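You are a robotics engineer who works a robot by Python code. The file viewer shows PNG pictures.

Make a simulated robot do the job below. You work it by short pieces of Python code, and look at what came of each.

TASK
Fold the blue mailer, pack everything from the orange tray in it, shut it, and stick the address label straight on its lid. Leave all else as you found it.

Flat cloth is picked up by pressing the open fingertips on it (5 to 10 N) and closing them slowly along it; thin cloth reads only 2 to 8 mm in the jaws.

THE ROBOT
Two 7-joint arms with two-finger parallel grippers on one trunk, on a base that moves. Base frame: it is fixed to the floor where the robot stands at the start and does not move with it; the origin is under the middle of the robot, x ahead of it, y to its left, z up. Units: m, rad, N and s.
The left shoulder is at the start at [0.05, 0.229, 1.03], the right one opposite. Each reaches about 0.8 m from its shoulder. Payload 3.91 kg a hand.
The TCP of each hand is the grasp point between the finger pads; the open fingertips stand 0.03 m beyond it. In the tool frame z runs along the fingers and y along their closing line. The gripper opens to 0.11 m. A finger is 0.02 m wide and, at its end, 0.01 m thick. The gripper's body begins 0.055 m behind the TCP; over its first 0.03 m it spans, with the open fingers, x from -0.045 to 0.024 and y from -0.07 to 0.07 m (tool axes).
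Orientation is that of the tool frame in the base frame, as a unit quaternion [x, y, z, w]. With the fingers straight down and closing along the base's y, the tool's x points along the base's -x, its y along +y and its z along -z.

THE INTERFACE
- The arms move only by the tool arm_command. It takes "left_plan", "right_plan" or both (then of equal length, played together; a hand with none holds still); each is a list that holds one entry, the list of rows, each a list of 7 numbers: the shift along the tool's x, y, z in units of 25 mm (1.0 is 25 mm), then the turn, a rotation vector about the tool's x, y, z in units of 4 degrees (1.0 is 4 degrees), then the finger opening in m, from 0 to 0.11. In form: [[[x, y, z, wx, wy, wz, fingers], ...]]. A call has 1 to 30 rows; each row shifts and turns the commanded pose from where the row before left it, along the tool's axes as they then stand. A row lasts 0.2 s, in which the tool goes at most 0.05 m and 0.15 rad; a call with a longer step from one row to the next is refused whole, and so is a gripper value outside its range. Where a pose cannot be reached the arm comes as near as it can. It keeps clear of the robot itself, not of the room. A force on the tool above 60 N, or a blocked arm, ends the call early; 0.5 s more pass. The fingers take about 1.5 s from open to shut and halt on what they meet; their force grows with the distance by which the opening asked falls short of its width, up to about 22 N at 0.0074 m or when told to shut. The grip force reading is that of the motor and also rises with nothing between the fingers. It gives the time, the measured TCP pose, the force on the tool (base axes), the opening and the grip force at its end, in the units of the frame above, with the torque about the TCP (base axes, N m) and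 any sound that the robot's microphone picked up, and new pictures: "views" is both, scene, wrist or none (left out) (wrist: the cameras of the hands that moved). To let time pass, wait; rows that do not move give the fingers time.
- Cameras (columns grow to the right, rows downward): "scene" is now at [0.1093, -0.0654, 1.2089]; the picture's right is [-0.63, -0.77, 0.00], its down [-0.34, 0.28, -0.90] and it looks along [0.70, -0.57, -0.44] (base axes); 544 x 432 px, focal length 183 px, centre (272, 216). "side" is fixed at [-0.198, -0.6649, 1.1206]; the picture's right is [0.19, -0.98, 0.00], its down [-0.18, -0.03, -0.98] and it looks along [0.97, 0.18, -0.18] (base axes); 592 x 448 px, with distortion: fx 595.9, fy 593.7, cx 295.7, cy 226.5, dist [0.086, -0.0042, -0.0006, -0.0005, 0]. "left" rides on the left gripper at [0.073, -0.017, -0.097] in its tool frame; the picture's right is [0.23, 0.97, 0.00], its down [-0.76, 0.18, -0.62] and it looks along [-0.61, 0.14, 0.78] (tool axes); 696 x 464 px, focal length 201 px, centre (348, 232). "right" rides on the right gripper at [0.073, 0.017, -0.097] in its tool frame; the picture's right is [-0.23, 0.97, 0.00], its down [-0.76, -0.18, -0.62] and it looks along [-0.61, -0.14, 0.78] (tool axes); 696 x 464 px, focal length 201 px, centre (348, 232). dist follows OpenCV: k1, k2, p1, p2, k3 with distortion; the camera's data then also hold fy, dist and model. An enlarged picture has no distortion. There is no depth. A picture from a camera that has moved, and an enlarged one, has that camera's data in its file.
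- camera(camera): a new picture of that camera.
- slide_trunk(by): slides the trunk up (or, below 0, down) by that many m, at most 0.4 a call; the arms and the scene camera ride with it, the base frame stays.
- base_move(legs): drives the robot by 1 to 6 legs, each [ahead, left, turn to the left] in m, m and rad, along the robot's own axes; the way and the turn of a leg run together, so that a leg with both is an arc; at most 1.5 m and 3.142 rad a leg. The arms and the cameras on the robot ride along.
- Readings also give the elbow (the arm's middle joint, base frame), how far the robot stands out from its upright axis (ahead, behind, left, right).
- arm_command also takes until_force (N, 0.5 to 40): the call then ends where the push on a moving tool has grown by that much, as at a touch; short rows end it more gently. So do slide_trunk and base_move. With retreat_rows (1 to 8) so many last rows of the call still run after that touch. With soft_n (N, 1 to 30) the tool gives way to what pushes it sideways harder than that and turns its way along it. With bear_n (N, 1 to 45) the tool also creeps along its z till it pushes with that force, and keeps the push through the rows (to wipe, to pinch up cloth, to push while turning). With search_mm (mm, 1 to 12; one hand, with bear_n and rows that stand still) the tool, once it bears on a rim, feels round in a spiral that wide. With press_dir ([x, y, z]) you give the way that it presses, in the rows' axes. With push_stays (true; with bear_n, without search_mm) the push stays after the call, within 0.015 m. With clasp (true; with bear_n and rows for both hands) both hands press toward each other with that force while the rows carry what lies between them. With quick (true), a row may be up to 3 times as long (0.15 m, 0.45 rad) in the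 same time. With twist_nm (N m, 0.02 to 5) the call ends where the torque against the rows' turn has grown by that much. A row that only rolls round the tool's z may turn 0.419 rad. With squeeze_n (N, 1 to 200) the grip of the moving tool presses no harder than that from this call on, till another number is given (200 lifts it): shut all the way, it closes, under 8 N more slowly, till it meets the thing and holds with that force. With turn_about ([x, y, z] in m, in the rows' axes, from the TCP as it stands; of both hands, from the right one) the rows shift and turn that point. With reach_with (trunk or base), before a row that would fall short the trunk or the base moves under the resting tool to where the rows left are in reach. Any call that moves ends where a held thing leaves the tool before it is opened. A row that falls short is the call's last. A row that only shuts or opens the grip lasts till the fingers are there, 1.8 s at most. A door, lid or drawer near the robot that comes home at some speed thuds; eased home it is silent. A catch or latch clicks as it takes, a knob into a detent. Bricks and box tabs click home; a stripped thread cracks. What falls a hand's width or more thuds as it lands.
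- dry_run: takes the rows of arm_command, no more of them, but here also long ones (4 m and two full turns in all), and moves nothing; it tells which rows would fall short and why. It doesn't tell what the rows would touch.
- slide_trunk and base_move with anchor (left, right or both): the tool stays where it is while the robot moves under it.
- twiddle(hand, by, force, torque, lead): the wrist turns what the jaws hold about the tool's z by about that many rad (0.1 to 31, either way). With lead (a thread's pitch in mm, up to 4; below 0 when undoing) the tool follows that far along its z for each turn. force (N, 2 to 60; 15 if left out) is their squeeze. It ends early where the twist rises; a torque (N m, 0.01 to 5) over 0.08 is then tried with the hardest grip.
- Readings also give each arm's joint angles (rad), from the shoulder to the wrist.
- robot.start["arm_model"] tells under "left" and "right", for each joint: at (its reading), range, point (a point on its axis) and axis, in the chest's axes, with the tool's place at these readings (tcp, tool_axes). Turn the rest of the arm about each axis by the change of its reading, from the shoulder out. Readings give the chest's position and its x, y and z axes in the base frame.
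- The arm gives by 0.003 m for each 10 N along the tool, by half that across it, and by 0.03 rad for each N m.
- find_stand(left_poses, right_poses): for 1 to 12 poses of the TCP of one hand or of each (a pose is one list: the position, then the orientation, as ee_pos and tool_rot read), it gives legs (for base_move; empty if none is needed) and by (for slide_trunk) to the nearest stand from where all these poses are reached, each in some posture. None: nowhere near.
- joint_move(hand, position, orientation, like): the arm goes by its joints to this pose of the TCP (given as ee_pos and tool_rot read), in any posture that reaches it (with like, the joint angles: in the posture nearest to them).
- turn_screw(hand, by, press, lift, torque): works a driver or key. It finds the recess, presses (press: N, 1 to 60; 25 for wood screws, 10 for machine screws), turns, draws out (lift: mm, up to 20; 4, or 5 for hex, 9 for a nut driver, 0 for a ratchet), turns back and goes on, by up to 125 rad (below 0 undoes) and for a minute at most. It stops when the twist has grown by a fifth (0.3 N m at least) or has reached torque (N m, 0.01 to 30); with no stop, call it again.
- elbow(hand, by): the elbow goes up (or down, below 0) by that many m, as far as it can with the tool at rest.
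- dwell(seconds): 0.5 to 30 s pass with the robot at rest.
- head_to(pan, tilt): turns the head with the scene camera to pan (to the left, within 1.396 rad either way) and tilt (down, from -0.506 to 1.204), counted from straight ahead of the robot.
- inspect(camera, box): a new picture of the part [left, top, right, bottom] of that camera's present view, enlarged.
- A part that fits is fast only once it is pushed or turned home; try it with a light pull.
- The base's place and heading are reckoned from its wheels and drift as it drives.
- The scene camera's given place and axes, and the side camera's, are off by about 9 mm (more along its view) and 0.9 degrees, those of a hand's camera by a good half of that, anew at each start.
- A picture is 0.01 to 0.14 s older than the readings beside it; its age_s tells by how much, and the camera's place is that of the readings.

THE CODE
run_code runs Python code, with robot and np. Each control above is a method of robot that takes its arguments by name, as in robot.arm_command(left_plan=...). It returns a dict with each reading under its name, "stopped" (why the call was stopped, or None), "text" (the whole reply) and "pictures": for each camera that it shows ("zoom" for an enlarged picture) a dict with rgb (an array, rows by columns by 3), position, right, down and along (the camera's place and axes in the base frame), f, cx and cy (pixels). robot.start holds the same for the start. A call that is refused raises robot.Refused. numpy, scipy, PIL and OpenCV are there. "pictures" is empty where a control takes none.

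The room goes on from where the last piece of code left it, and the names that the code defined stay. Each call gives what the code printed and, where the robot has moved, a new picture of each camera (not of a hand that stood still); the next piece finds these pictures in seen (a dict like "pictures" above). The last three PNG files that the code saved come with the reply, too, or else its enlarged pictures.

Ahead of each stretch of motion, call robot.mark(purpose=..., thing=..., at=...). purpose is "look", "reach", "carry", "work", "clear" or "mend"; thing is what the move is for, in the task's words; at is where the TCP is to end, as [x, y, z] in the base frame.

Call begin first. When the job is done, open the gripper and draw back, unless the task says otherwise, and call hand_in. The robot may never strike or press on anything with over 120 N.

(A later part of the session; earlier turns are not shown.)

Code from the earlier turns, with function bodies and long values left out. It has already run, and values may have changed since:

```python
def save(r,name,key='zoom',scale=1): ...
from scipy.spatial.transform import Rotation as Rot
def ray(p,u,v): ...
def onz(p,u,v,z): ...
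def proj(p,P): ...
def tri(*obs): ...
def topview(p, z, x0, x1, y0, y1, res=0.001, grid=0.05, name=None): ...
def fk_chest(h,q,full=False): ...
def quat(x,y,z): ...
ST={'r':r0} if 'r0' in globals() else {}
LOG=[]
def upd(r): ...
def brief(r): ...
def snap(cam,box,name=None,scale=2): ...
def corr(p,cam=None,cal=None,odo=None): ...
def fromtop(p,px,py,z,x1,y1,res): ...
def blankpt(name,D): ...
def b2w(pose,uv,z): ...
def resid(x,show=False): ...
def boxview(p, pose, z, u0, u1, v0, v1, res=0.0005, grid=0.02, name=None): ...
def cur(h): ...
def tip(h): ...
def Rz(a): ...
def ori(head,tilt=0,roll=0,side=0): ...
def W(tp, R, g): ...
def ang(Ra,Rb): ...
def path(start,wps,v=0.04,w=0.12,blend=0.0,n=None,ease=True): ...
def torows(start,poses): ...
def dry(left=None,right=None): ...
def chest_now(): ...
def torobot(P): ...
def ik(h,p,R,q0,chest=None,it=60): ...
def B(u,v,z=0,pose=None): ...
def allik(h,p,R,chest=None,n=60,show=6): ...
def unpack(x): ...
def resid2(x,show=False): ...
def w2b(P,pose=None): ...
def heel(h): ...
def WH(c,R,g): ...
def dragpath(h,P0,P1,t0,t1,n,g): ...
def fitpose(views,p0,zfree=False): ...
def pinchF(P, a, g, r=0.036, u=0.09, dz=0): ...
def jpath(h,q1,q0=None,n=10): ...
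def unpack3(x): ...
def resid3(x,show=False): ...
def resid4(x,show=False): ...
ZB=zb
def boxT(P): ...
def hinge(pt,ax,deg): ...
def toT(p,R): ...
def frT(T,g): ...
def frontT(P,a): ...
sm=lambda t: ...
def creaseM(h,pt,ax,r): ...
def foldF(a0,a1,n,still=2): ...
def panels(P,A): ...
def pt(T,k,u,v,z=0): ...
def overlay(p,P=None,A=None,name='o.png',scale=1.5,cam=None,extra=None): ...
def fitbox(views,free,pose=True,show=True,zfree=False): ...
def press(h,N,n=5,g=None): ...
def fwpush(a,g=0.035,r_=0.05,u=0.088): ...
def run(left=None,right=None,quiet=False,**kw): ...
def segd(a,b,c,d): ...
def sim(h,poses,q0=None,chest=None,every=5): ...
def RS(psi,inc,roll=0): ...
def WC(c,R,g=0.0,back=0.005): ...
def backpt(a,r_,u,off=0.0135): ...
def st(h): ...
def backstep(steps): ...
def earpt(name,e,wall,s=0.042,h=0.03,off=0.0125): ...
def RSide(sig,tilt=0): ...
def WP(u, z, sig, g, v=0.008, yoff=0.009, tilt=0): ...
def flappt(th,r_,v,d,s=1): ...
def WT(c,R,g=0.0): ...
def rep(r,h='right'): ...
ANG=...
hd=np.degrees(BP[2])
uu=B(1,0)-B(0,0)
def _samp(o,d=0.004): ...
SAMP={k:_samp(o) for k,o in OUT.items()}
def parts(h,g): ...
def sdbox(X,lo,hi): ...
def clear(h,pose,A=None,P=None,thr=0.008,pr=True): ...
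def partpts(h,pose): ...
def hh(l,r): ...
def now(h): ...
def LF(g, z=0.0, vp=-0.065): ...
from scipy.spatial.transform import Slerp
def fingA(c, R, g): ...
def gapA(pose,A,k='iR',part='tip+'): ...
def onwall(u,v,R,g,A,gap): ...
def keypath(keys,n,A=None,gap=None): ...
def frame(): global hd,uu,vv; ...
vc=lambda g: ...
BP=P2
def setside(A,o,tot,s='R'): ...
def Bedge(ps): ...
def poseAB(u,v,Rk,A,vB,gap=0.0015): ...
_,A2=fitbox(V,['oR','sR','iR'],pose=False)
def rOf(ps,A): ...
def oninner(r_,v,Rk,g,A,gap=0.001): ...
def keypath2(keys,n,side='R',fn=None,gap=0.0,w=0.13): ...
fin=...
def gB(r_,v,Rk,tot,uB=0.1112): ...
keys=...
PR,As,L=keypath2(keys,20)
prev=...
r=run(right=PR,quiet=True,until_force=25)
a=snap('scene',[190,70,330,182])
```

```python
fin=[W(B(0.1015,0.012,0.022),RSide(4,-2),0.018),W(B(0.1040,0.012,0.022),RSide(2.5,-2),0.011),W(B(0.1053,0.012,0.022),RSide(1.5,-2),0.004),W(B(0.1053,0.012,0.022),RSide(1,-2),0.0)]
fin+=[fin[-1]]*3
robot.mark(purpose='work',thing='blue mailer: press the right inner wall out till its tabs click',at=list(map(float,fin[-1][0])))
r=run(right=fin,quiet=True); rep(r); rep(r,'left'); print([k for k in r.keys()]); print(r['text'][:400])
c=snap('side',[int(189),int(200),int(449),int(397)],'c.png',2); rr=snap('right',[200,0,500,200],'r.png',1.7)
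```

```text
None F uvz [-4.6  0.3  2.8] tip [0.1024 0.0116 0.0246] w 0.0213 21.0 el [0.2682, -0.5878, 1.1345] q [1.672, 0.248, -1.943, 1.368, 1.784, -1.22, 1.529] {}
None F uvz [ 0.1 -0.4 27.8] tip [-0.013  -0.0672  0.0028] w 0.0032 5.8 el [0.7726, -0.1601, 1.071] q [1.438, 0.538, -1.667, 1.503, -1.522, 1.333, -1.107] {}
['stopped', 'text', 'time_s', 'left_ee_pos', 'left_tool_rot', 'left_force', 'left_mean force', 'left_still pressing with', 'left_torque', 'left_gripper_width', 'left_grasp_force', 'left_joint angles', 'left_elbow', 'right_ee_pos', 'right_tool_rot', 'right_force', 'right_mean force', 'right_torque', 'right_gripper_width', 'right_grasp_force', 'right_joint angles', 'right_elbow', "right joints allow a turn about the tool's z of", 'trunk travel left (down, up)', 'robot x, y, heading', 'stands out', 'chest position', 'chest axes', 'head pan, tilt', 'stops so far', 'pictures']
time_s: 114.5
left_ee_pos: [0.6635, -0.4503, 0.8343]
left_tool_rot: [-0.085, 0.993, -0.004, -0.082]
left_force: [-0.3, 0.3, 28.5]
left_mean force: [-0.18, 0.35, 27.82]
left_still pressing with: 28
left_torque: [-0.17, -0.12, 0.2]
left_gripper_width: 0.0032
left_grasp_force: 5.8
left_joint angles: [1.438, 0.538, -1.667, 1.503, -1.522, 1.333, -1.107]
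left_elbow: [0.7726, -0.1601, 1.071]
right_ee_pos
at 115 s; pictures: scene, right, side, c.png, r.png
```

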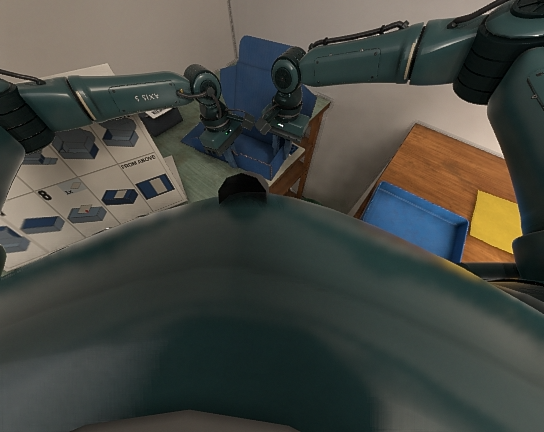

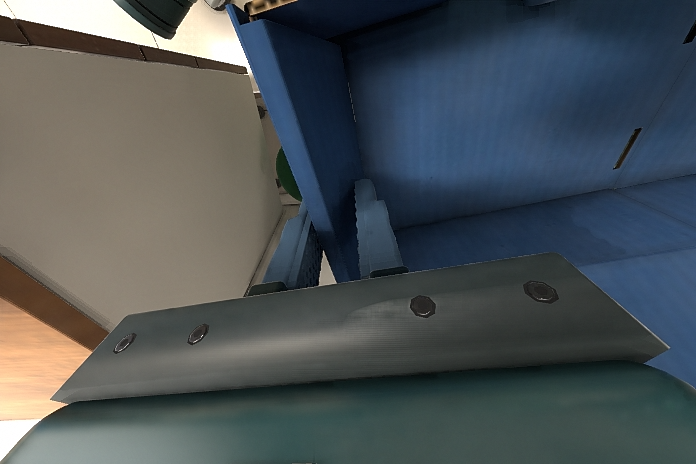

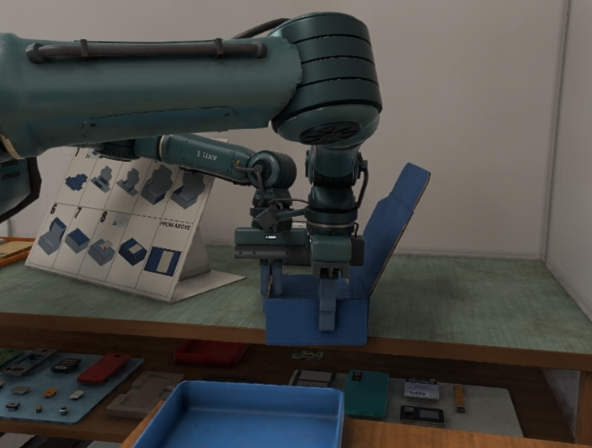

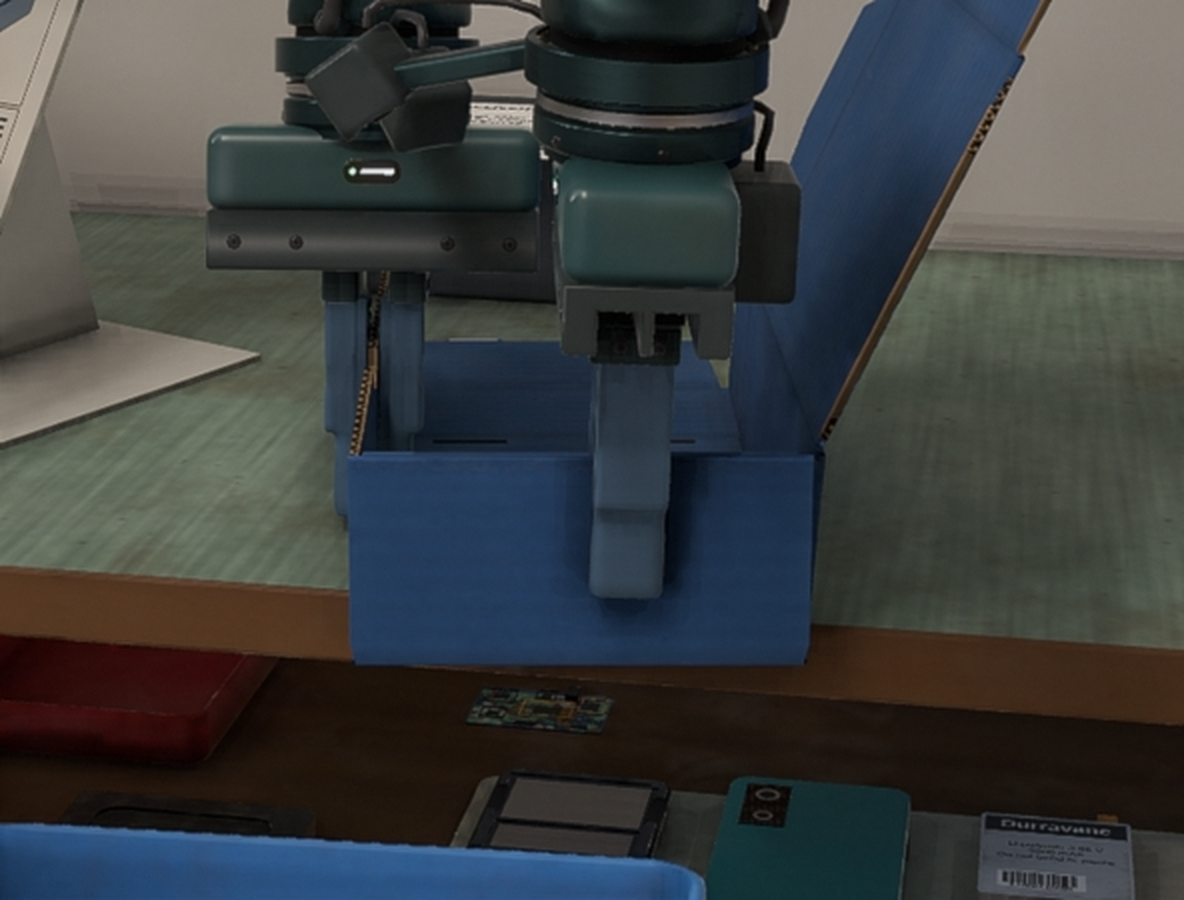

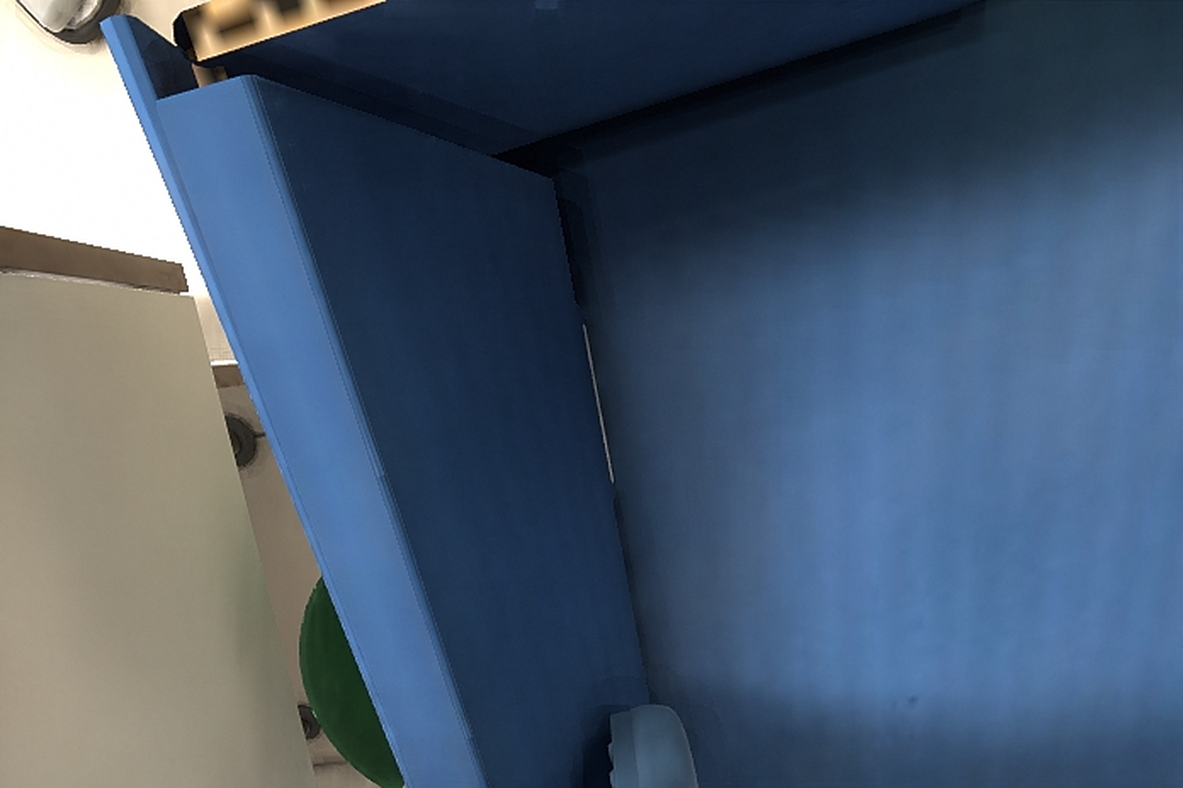

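```python
Rv=RSide(1,-2)
def SQ(g,z,uB=0.1112,Rk=Rv): return W(B(uB-max(g,0.010)/2,0.012,z),Rk,g)
fin=[SQ(0.026,0.022,0.112),SQ(0.030,0.017),SQ(0.032,0.009),SQ(0.031,0.004),SQ(0.024,0.004),SQ(0.016,0.005),SQ(0.008,0.006),SQ(0,0.006)]
fin+=[fin[-1]]*3
print([hh(now('left'),p) for p in fin[:8]])
robot.mark(purpose='work',thing='blue mailer: press the right inner wall out till its tabs click',at=list(map(float,fin[-1][0])))
r=run(right=fin,quiet=True); rep(r); rep(r,'left')
def extra(r): print({k:v for k,v in r.items() if k not in KN})
KN=set(LOG[-2].keys()); extra(r)
c=snap('side',[int(189),int(200),int(449),int(397)],'c.png',2); rr=snap('right',[200,0,500,200],'r.png',1.7)
```

```text
[(0.007, 'cam', 'cam'), (0.004, 'cam', 'cam'), (0.002, 'cam', 'cam'), (0.003, 'cam', 'cam'), (0.006, 'cam', 'cam'), (0.01, 'cam', 'cam'), (0.013, 'cam', 'cam'), (0.013, 'cam', 'cam')]
None F uvz [ 3.7 -1.6  6.9] tip [0.1093 0.0141 0.0093] w 0.0086 22.0 el [0.2697, -0.5833, 1.1232] q [1.641, 0.237, -1.95, 1.349, 1.763, -1.232, 1.529] {}
None F uvz [-0.7  0.2 27.2] tip [-0.013  -0.0672  0.0026] w 0.0032 5.6 el [0.7726, -0.1601, 1.071] q [1.438, 0.536, -1.667, 1.501, -1.522, 1.333, -1.107] {}
{}
at 117 s; pictures: scene, right, side, c.png, r.png
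```

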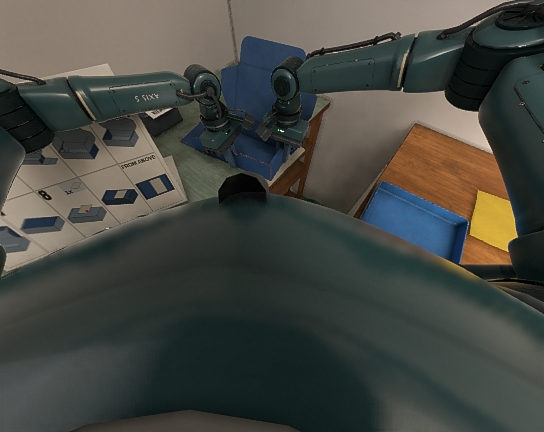

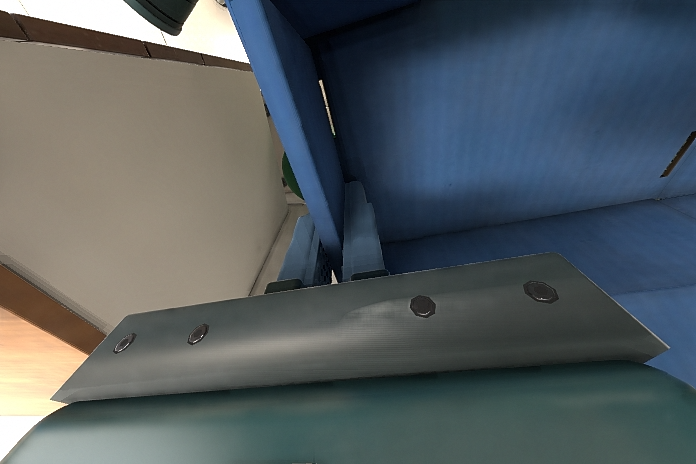

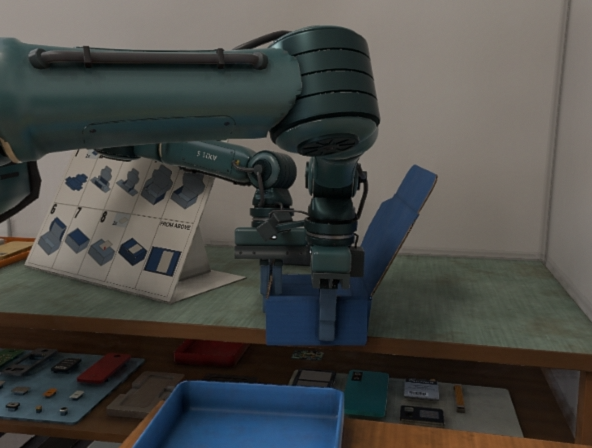

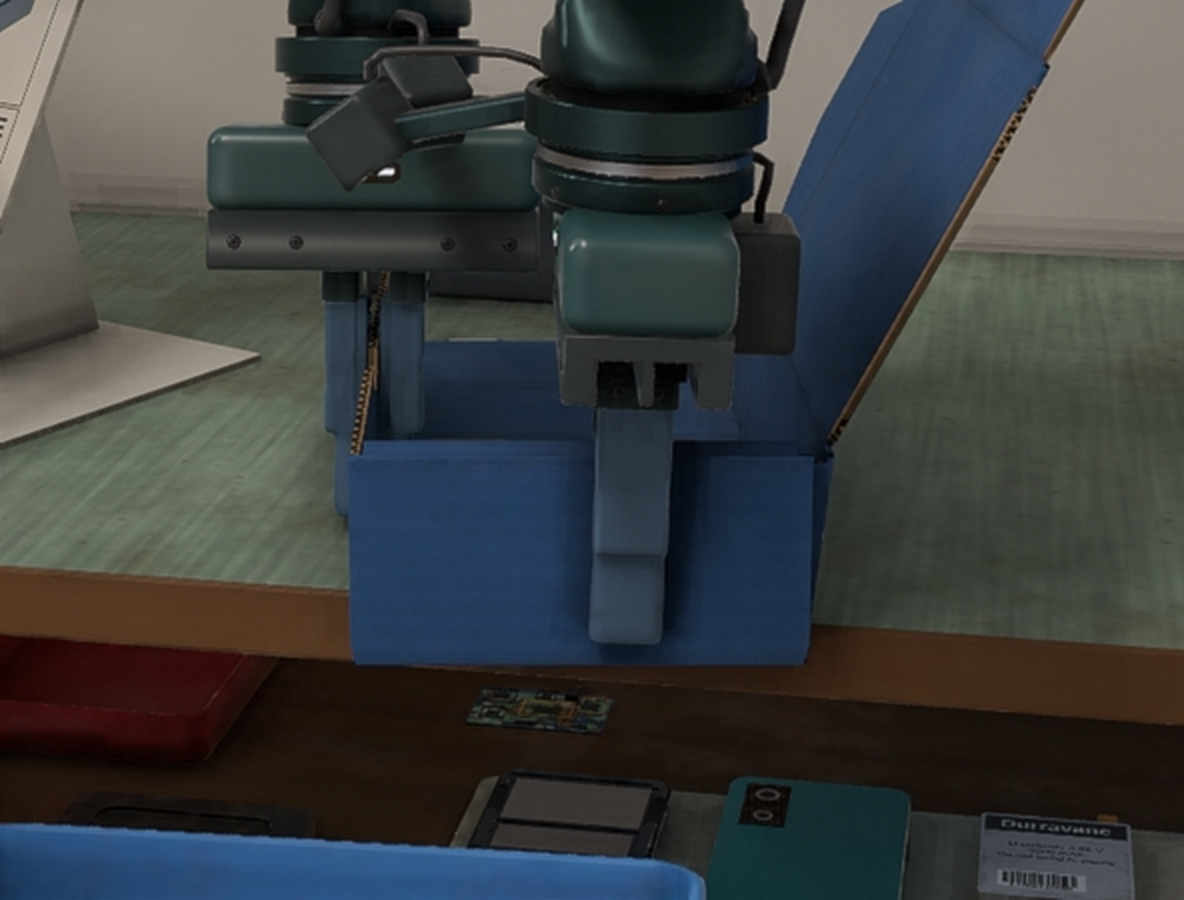

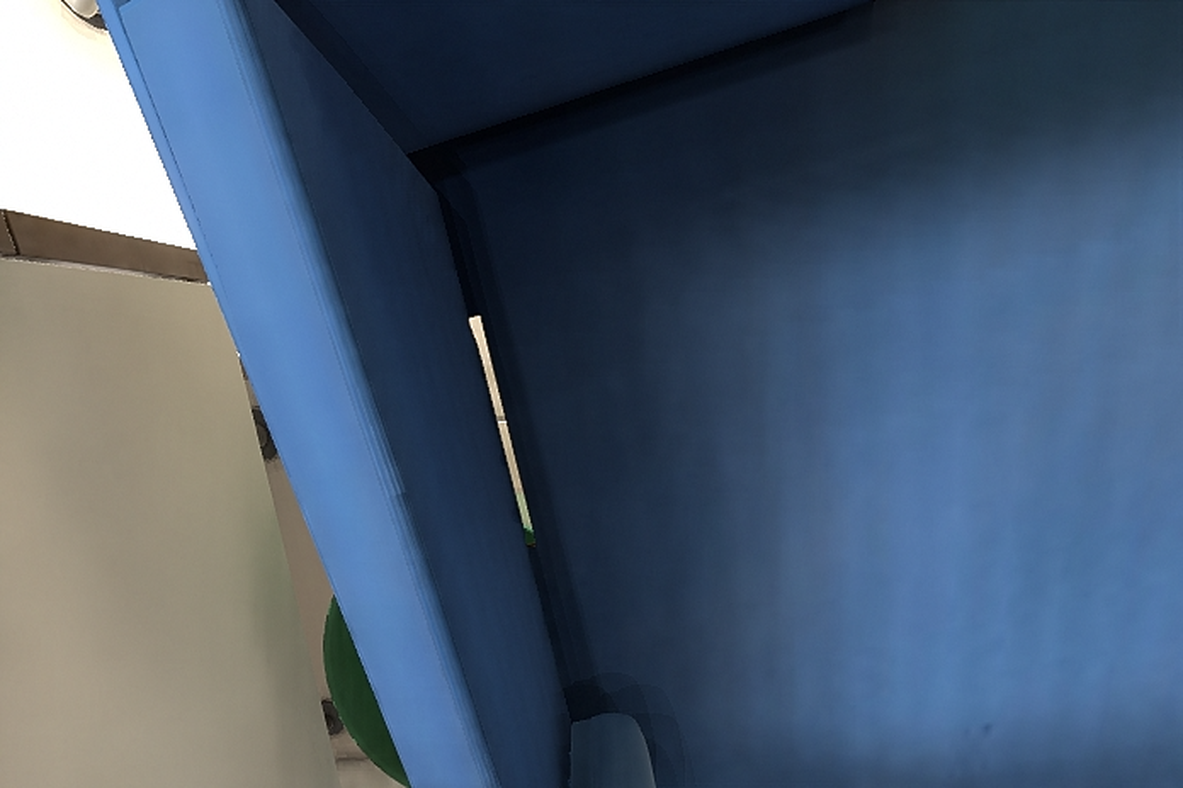

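```python
def SQ2(g,z,u=0.1072): return W(B(u,0.013,z),Rv,g)
fin=[SQ2(0.0065,0.005),SQ2(0.0065,0.003),SQ2(0.0065,0.001),SQ2(0.0065,-0.001),SQ2(0.0065,-0.001),SQ2(0.0065,-0.001)]
robot.mark(purpose='work',thing='blue mailer: right inner wall down into its slots',at=list(map(float,fin[-1][0])))
r=run(right=fin,quiet=True); rep(r); rep(r,'left'); extra(r)
c=snap('side',[int(260),int(260),int(390),int(358)],'c.png',2); rr=snap('right',[200,0,500,200],'r.png',1.7)
```

```text
None F uvz [ 1.9 -1.3  9.1] tip [0.1083 0.0141 0.0032] w 0.0095 8.4 el [0.2719, -0.5852, 1.1194] q [1.628, 0.237, -1.951, 1.34, 1.756, -1.223, 1.525] {'heard': 'click, click'}
None F uvz [-0.5  0.4 26.9] tip [-0.013  -0.0672  0.0026] w 0.0032 5.8 el [0.7726, -0.1601, 1.071] q [1.438, 0.536, -1.667, 1.503, -1.522, 1.332, -1.107] {'heard': 'click, click'}
{'heard': 'click, click'}
at 119 s; pictures: scene, right, side, c.png, r.png
```

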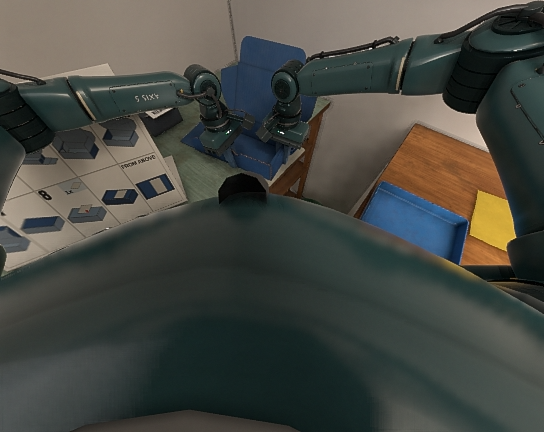

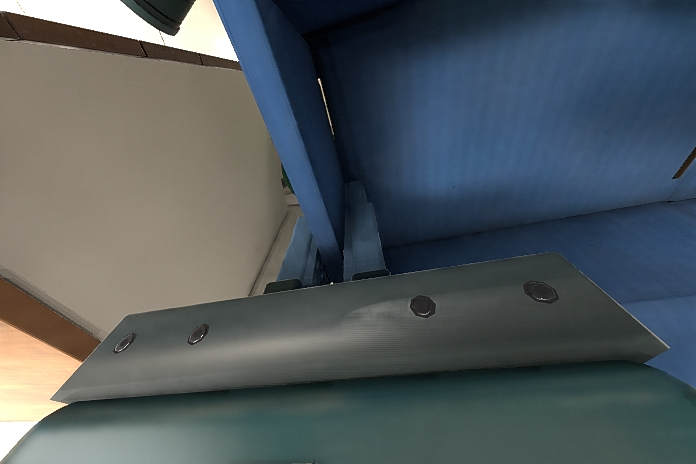

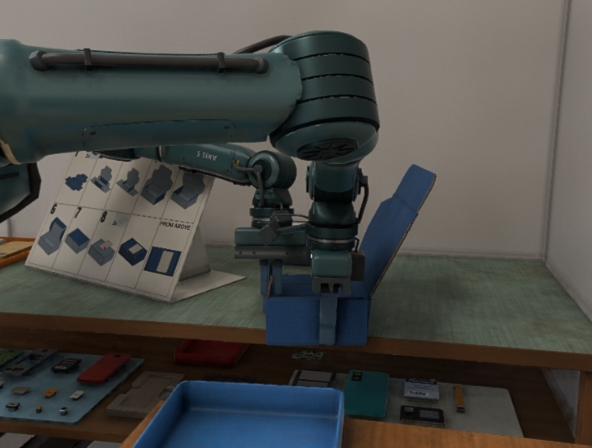

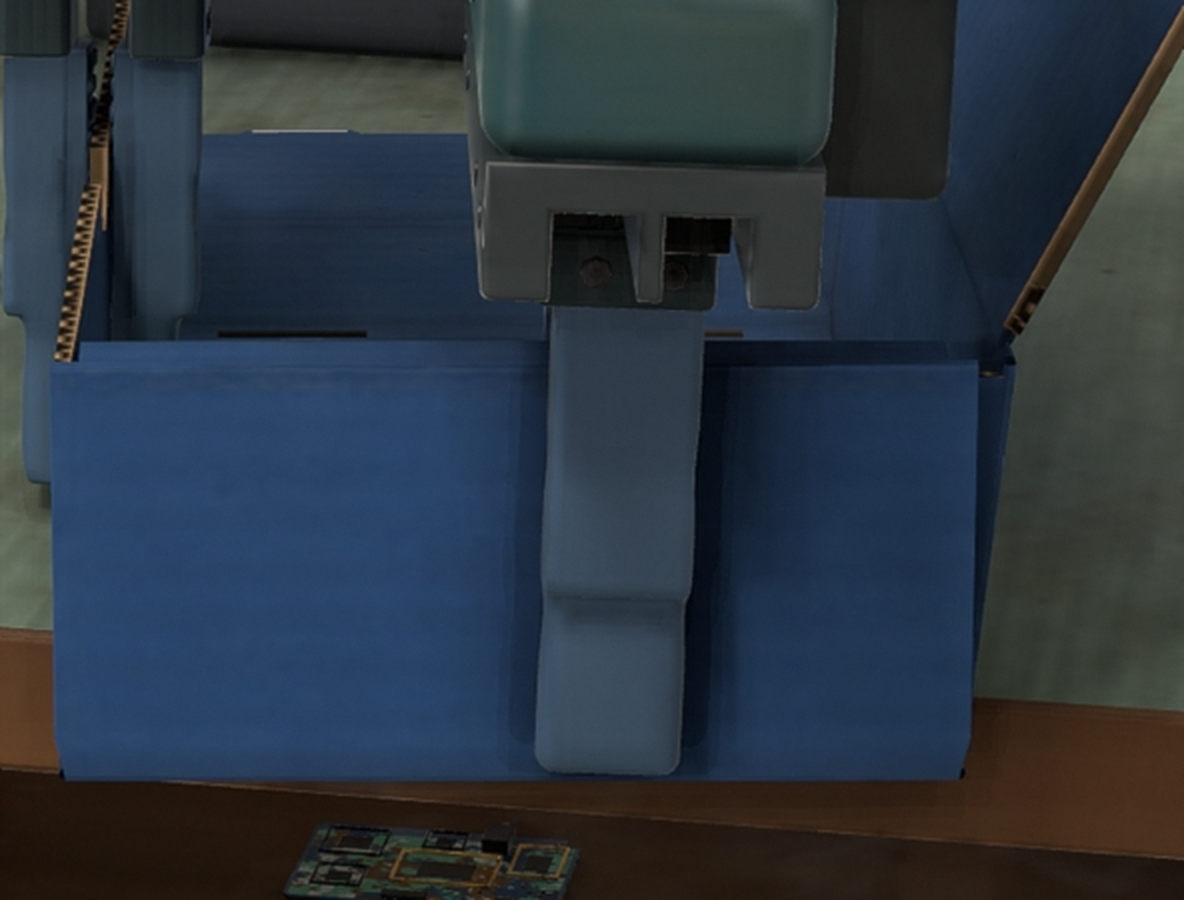

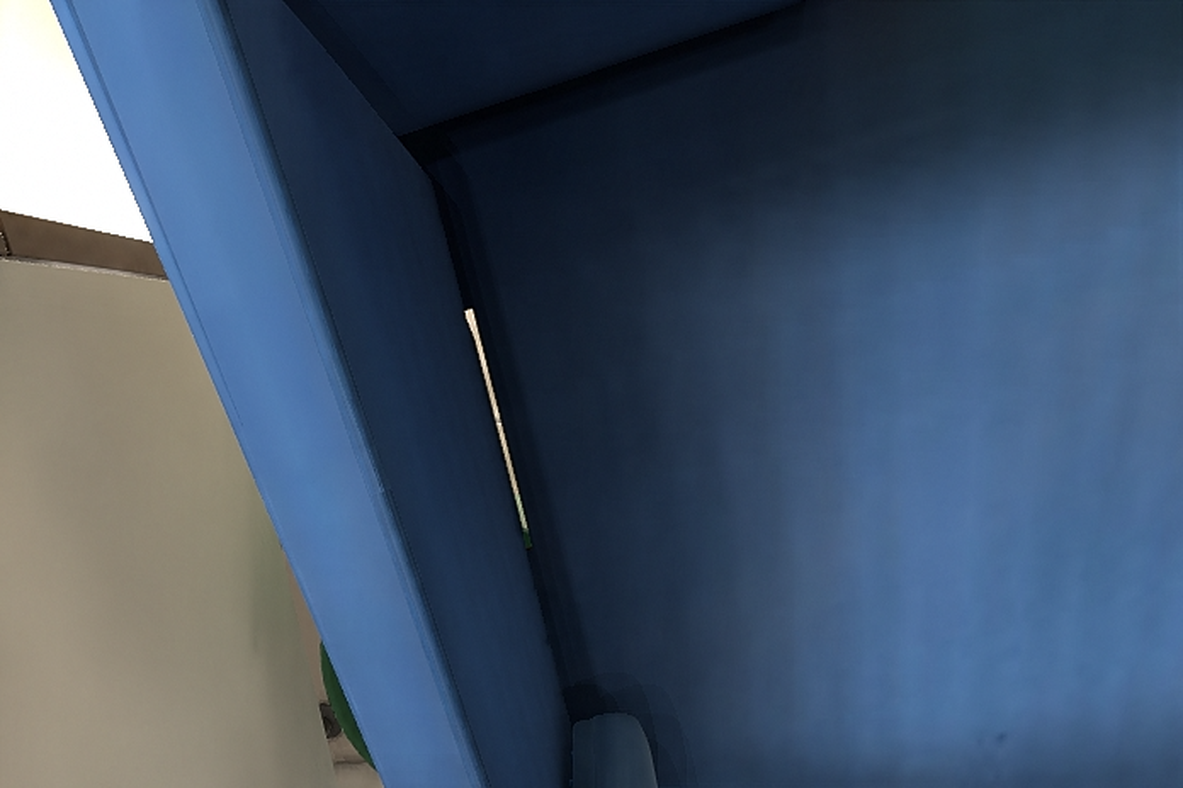

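```python
ANG.update(setside(ANG,90,270)); ANG.update(sR=90,iR=90,eFR=90,eBR=90,B=85.5,F=90,L=-22.5)
BPg=BP.copy(); BPg[:2]+=uu[:2]*0.0025   # wall centre as felt by the right jaws
CARD=np.array([[0.87,0.11,0.803],[0.675,-0.273,0.805],[0.811,-0.338,1.065],[1.006,0.045,1.065]])
CP=np.array([CARD[0]+(CARD[1]-CARD[0])*a+(CARD[3]-CARD[0])*b for a in np.linspace(0,1,50) for b in np.linspace(0,1,35)])
from scipy.spatial import cKDTree
CT=cKDTree(CP)
def boxpts(P,A,dz=0):
    T=panels(P,A); return np.vstack([(T[k]@S[::3].T).T[:,:3] for k,S in SAMP.items()])+[0,0,dz]
def se2(x,y,t):
    T=np.eye(4); T[:3,:3]=Rz(t); T[:2,3]=x,y; return T
def armpts(h,pose,q0=None,chest=None):
    q,e,pts=ik(h,pose[0],pose[1],np.array(ST[h+'_joint angles']) if q0 is None else q0,chest)
    return q,e,np.vstack([np.linspace(pts[1],pts[3],8),np.linspace(pts[3],pts[5],10)])
def legto(a,b):
    dt=b[2]-a[2]; d=Rz(-a[2])[:2,:2]@(np.array(b[:2])-a[:2])
    V=np.eye(2) if abs(dt)<1e-6 else np.array([[np.sin(dt),-(1-np.cos(dt))],[1-np.cos(dt),np.sin(dt)]])/dt
    return [*map(float,np.linalg.solve(V,d)),float(dt)]
def legpath(a,leg,n=10):
    out=[]
    for t in np.linspace(0,1,n+1):
        dt=leg[2]*t; V=np.eye(2) if abs(dt)<1e-6 else np.array([[np.sin(dt),-(1-np.cos(dt))],[1-np.cos(dt),np.sin(dt)]])/dt
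        out.append(np.r_[np.array(a[:2])+Rz(a[2])[:2,:2]@V@(np.array(leg[:2])*t),a[2]+dt])
    return out
S0=np.array(ST['robot x, y, heading']); print(S0,ST['stands out'])
S1=np.array([0.17,0.02,-0.62]); S2=np.array([0.30,0.09,-0.27])
TB=se2(*S0); c_=(TB@[0.39,-0.03,0,1])[:2]; Pc=np.array([*c_,S0[2]+np.radians(-14)]); print('carry pose',Pc)
Gr=np.linalg.inv(boxT(BPg))@toT(*cur('right'))
def rpose(P,dz=0,g=0.0):
    T=boxT(P)@Gr; T[2,3]+=dz; return frT(T,g)
LP=W((TB@[0.29,0.27,0.99,1])[:3],ori(np.degrees(S0[2])+15,0,0,side=-35),0.0)
sl=(*cur('left'),0.0); t0=tip('left')
wl=[W(t0+[0,0,0.003],sl[1],0.02),W(t0+[0,0,0.085],sl[1],0.02),W(t0+[-0.02,0.09,0.16],ori(hd+75,0,0,side=-8),0.01),LP]
PL=path(sl,wl,v=0.04,w=0.13,blend=0.02); n=len(PL); print(n)
sr=(*cur('right'),0.0)
PR=[(sr[0]+[0,0,0.0005],sr[1],0.0)]*4+path(sr,[rpose(BPg,0.025),rpose(Pc,0.055)],blend=0.02,n=n-4)
ql=sim('left',PL,every=4); qr=sim('right',PR,every=4)
X0=boxpts(BPg,ANG)
for i,(l_,r_) in enumerate(zip(PL,PR)):
    T=toT(*r_[:2])@np.linalg.inv(toT(*cur('right'))); X=X0@T[:3,:3].T+T[:3,3]
    Y=np.vstack(list(partpts('left',l_).values()))
    print(i,'box-card %.3f'%CT.query(X)[0].min(),'box-left %.3f'%cKDTree(X).query(Y)[0].min(),'left-card %.3f'%CT.query(Y)[0].min(),hh(l_,r_)[0],'minx %.3f'%X[:,0].min())
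legs=[legto(S0,S1),legto(S1,S2)]; print(legs)
AL=armpts('left',LP,ql)[2]
for s_ in legpath(S0,legs[0],5)+legpath(S1,legs[1],5):
    T=se2(*s_)@np.linalg.inv(TB); f_=lambda Z:Z@T[:3,:3].T+T[:3,3]
    print(s_.round(2),'box %.3f left %.3f arm %.3f'%(CT.query(f_(X))[0].min(),CT.query(f_(Y))[0].min(),CT.query(f_(AL))[0].min()-0.05))
```

```text
[ 0.2776 -0.1287 -0.918 ] [0.556, 0.295, 0.435, 0.355]
carry pose [ 0.4907 -0.4567 -1.1623]
14
0 e0.000 [ 1.44  0.54 -1.67  1.51 -1.52  1.33 -1.09] el [ 0.77 -0.16  1.07] wr [ 0.69 -0.45  1.02]
4 e0.000 [ 1.63  0.64 -1.6   1.73 -1.44  1.48 -1.04] el [ 0.79 -0.13  1.13] wr [ 0.68 -0.41  1.13]
8 e0.000 [ 1.75  1.08 -1.5   2.25 -1.41  1.43 -1.27] el [0.8  0.   1.14] wr [ 0.67 -0.26  1.18]
12 e0.000 [ 1.7   1.73 -1.43  2.38 -1.06  1.3  -2.18] el [0.72 0.18 1.11] wr [ 0.74 -0.11  1.17]
13 e0.000 [ 1.7   1.8  -1.44  2.37 -1.    1.31 -2.31] el [0.71 0.2  1.11] wr [ 0.75 -0.1   1.17]
{'card': (np.float64(0.022), 'fore', 0), 'cardtop': (np.float64(0.043), 'fore', 2)}
0 e0.000 [ 1.63  0.24 -1.94  1.35  1.75 -1.23  1.53] el [ 0.27 -0.59  1.12] wr [ 0.55 -0.56  1.03]
4 e0.000 [ 1.64  0.25 -1.93  1.36  1.76 -1.25  1.53] el [ 0.27 -0.59  1.13] wr [ 0.55 -0.56  1.04]
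8 e0.000 [ 1.71  0.46 -1.9   1.7   1.7  -1.28  1.57] el [ 0.21 -0.61  1.14] wr [ 0.49 -0.54  1.06]
12 e0.000 [ 1.75  0.69 -1.89  2.03  1.64 -1.32  1.56] el [ 0.13 -0.62  1.15] wr [ 0.41 -0.52  1.08]
13 e0.000 [ 1.76  0.72 -1.89  2.07  1.64 -1.32  1.56] el [ 0.12 -0.62  1.15] wr [ 0.4  -0.52  1.08]
{'tray': (np.float64(0.091), 'body', 13)}
0 box-card 0.144 box-left 0.003 left-card 0.097 0.014 minx 0.524
1 box-card 0.144 box-left 0.008 left-card 0.098 0.014 minx 0.524
2 box-card 0.144 box-left 0.009 left-card 0.102 0.019 minx 0.524
3 box-card 0.144 box-left 0.023 left-card 0.105 0.024 minx 0.524
4 box-card 0.141 box-left 0.038 left-card 0.095 0.056 minx 0.524
5 box-card 0.131 box-left 0.056 left-card 0.088 0.079 minx 0.516
6 box-card 0.116 box-left 0.080 left-card 0.094 0.101 minx 0.501
7 box-card 0.102 box-left 0.093 left-card 0.094 0.134 minx 0.484
8 box-card 0.087 box-left 0.100 left-card 0.088 0.171 minx 0.463
9 box-card 0.077 box-left 0.109 left-card 0.087 0.211 minx 0.441
10 box-card 0.066 box-left 0.119 left-card 0.094 0.25 minx 0.419
11 box-card 0.045 box-left 0.135 left-card 0.101 0.286 minx 0.397
12 box-card 0.027 box-left 0.153 left-card 0.104 0.323 minx 0.375
13 box-card 0.026 box-left 0.164 left-card 0.105 0.342 minx 0.364
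[[-0.1814010278423021, 0.03214873513933484, 0.29800000000000004], [0.08765405118340207, 0.11975257283273122, 0.35]]
[ 0.28 -0.13 -0.92] box 0.026 left 0.105 arm 0.148
[ 0.26 -0.1  -0.86] box 0.006 left 0.142 arm 0.188
[ 0.24 -0.07 -0.8 ] box 0.005 left 0.180 arm 0.230
[ 0.22 -0.04 -0.74] box 0.006 left 0.221 arm 0.274
[ 0.19 -0.01 -0.68] box 0.037 left 0.262 arm 0.320
[ 0.17  0.02 -0.62] box 0.072 left 0.304 arm 0.367
[ 0.17  0.02 -0.62] box 0.072 left 0.304 arm 0.367
[ 0.2   0.03 -0.55] box 0.063 left 0.302 arm 0.372
[ 0.22  0.04 -0.48] box 0.057 left 0.302 arm 0.380
[ 0.25  0.06 -0.41] box 0.055 left 0.305 arm 0.395
[ 0.28  0.07 -0.34] box 0.056 left 0.311 arm 0.415
[ 0.3   0.09 -0.27] box 0.057 left 0.321 arm 0.441
at 119 s; pictures: none, as the robot has not moved
```

```python
S1=np.array([0.16,-0.01,-0.74]); S2=np.array([0.30,0.09,-0.27])
c_=(TB@[0.37,-0.085,0,1])[:2]; Pc=np.array([*c_,S0[2]+np.radians(-16)]); print('carry pose',Pc); DZ=0.09
PR=[(sr[0]+[0,0,0.0005],sr[1],0.0)]*4+path(sr,[rpose(BPg,0.03),rpose(Pc,DZ)],blend=0.03,n=n-4)
qr=sim('right',PR,every=4)
for i,(l_,r_) in enumerate(zip(PL,PR)):
    T=toT(*r_[:2])@np.linalg.inv(toT(*cur('right'))); X=X0@T[:3,:3].T+T[:3,3]
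    Y=np.vstack(list(partpts('left',l_).values()))
    if i>3: print(i,'box-card %.3f'%CT.query(X)[0].min(),'box-left %.3f'%cKDTree(X).query(Y)[0].min(),'minx %.3f'%X[:,0].min(),'minz %.3f'%X[:,2].min())
legs=[legto(S0,S1),legto(S1,S2)]; print(legs)
for s_ in legpath(S0,legs[0],5)+legpath(S1,legs[1],5):
    T=se2(*s_)@np.linalg.inv(TB); f_=lambda Z:Z@T[:3,:3].T+T[:3,3]
    kn=(se2(*s_)@np.array([[0.21,0.21,0,1],[0.21,-0.21,0,1]]).T).T[:,:2]
    print(s_.round(2),'box %.3f left %.3f'%(CT.query(f_(X))[0].min(),CT.query(f_(Y))[0].min()),kn.round(2).tolist())
r=dry(left=PL,right=PR)
```

```text
carry pose [ 0.4348 -0.4743 -1.1973]
0 e0.000 [ 1.63  0.24 -1.94  1.35  1.75 -1.23  1.53] el [ 0.27 -0.59  1.12] wr [ 0.55 -0.56  1.03]
4 e0.000 [ 1.65  0.25 -1.93  1.36  1.76 -1.25  1.53] el [ 0.27 -0.59  1.13] wr [ 0.55 -0.56  1.04]
8 e0.000 [ 1.75  0.55 -1.9   1.79  1.72 -1.3   1.58] el [ 0.18 -0.61  1.15] wr [ 0.46 -0.55  1.08]
12 e0.000 [ 1.84  0.9  -1.88  2.17  1.7  -1.39  1.52] el [ 0.07 -0.61  1.16] wr [ 0.36 -0.54  1.11]
13 e0.000 [ 1.85  0.95 -1.88  2.21  1.7  -1.41  1.5 ] el [ 0.05 -0.61  1.16] wr [ 0.34 -0.53  1.11]
{'tray': (np.float64(0.095), 'hand', 13)}
4 box-card 0.140 box-left 0.034 minx 0.524 minz 0.814
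5 box-card 0.128 box-left 0.050 minx 0.511 minz 0.831
6 box-card 0.115 box-left 0.071 minx 0.488 minz 0.841
7 box-card 0.102 box-left 0.083 minx 0.464 minz 0.849
8 box-card 0.096 box-left 0.091 minx 0.438 minz 0.856
9 box-card 0.082 box-left 0.101 minx 0.409 minz 0.864
10 box-card 0.066 box-left 0.118 minx 0.380 minz 0.872
11 box-card 0.063 box-left 0.142 minx 0.351 minz 0.879
12 box-card 0.076 box-left 0.157 minx 0.323 minz 0.887
13 box-card 0.086 box-left 0.165 minx 0.309 minz 0.890
[[-0.16718505737498096, -0.006514612338795526, 0.17800000000000005], [0.07483053579073698, 0.15668870099472443, 0.47]]
[ 0.28 -0.13 -0.92] box 0.086 left 0.105 [[0.57, -0.17], [0.24, -0.42]]
[ 0.26 -0.1  -0.88] box 0.084 left 0.138 [[0.55, -0.13], [0.23, -0.4]]
[ 0.23 -0.08 -0.85] box 0.082 left 0.171 [[0.53, -0.1], [0.21, -0.38]]
[ 0.21 -0.05 -0.81] box 0.078 left 0.206 [[0.51, -0.06], [0.2, -0.35]]
[ 0.19 -0.03 -0.78] box 0.081 left 0.241 [[0.48, -0.03], [0.19, -0.33]]
[ 0.16 -0.01 -0.74] box 0.102 left 0.276 [[0.46, 0.0], [0.17, -0.31]]
[ 0.16 -0.01 -0.74] box 0.102 left 0.276 [[0.46, 0.0], [0.17, -0.31]]
[ 0.19  0.   -0.65] box 0.084 left 0.276 [[0.49, 0.05], [0.23, -0.29]]
[ 0.22  0.02 -0.55] box 0.073 left 0.280 [[0.51, 0.09], [0.29, -0.27]]
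[ 0.25  0.04 -0.46] box 0.069 left 0.288 [[0.53, 0.14], [0.35, -0.24]]
[ 0.28  0.06 -0.36] box 0.070 left 0.301 [[0.55, 0.19], [0.4, -0.21]]
[ 0.3   0.09 -0.27] box 0.076 left 0.321 [[0.56, 0.24], [0.45, -0.17]]
every row is in reach
at 119 s; pictures: scene, side
```

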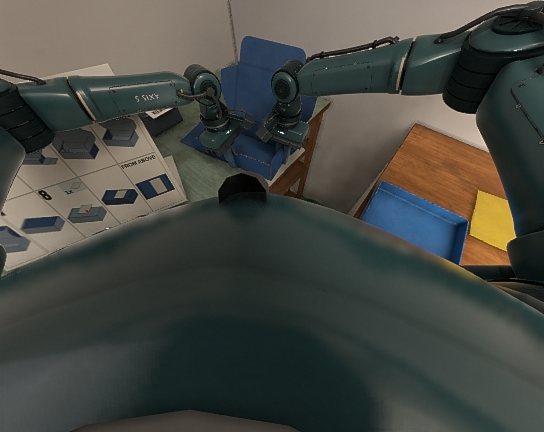

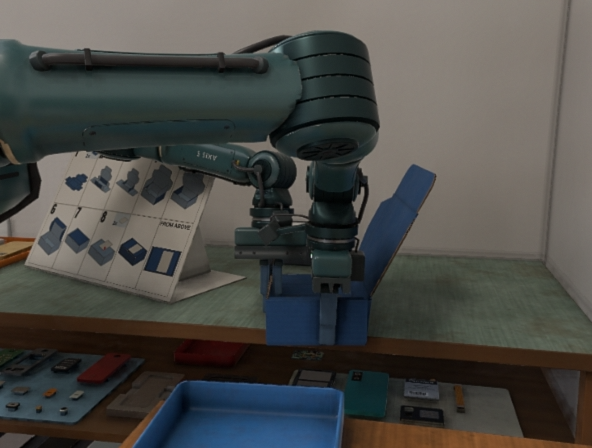

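```python
wl=[W(t0+[0,0,0.006],sl[1],0.022),W(t0+[0,0,0.095],sl[1],0.022),W(t0+[-0.02,0.09,0.17],ori(hd+75,0,0,side=-8),0.01),LP]
PL=path(sl,wl,v=0.04,w=0.13,blend=0.02,n=14)
PL=[(p,R_,g if (g>0.004 and i<10) else 0.0) for i,(p,R_,g) in enumerate(PL)]
print([round(p[2],3) for p in PL],max(np.linalg.norm(a[0]-b[0]) for a,b in zip(PL,PL[1:])))
robot.mark(purpose='carry',thing='blue mailer to the free strip by the orange tray',at=list(map(float,PR[-1][0])))
r=run(left=PL,right=PR,quiet=True); rep(r); rep(r,'left')
a=snap('scene',[150,20,400,218]); ANG0=dict(ANG)
T=toT(*cur('right'))@np.linalg.inv(Gr); print(T[:3,3],T[:3,2])
ZB0=ZB; ZB=T[2,3]; overlay(a,P=np.array([T[0,3],T[1,3],np.arctan2(T[1,1],T[0,1])]),name='a.png',scale=2); ZB=ZB0
```

```text
[0.008, 0.02, 0.022, 0.022, 0.019, 0.016, 0.012, 0.009, 0.008, 0.006, 0.0, 0.0, 0.0, 0.0] 0.03802119796087899
None F uvz [ 0.8  1.  -1.2] tip [ 0.3105 -0.0484  0.0961] w 0.0089 22.1 el [0.0614, -0.602, 1.1778] q [1.958, 0.92, -1.988, 2.201, 1.735, -1.353, 1.489] {}
None F uvz [0.3 0.9 0.2] tip [-0.076  -0.3134  0.187 ] w 0.0001 15.2 el [0.7138, 0.1905, 1.1113] q [1.625, 1.768, -1.374, 2.328, -0.984, 1.328, -2.325] {}
[ 0.4373 -0.4763  0.8943] [0.0048 0.0013 1.    ]
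at 122 s; pictures: scene, right, left, side, a.png
```

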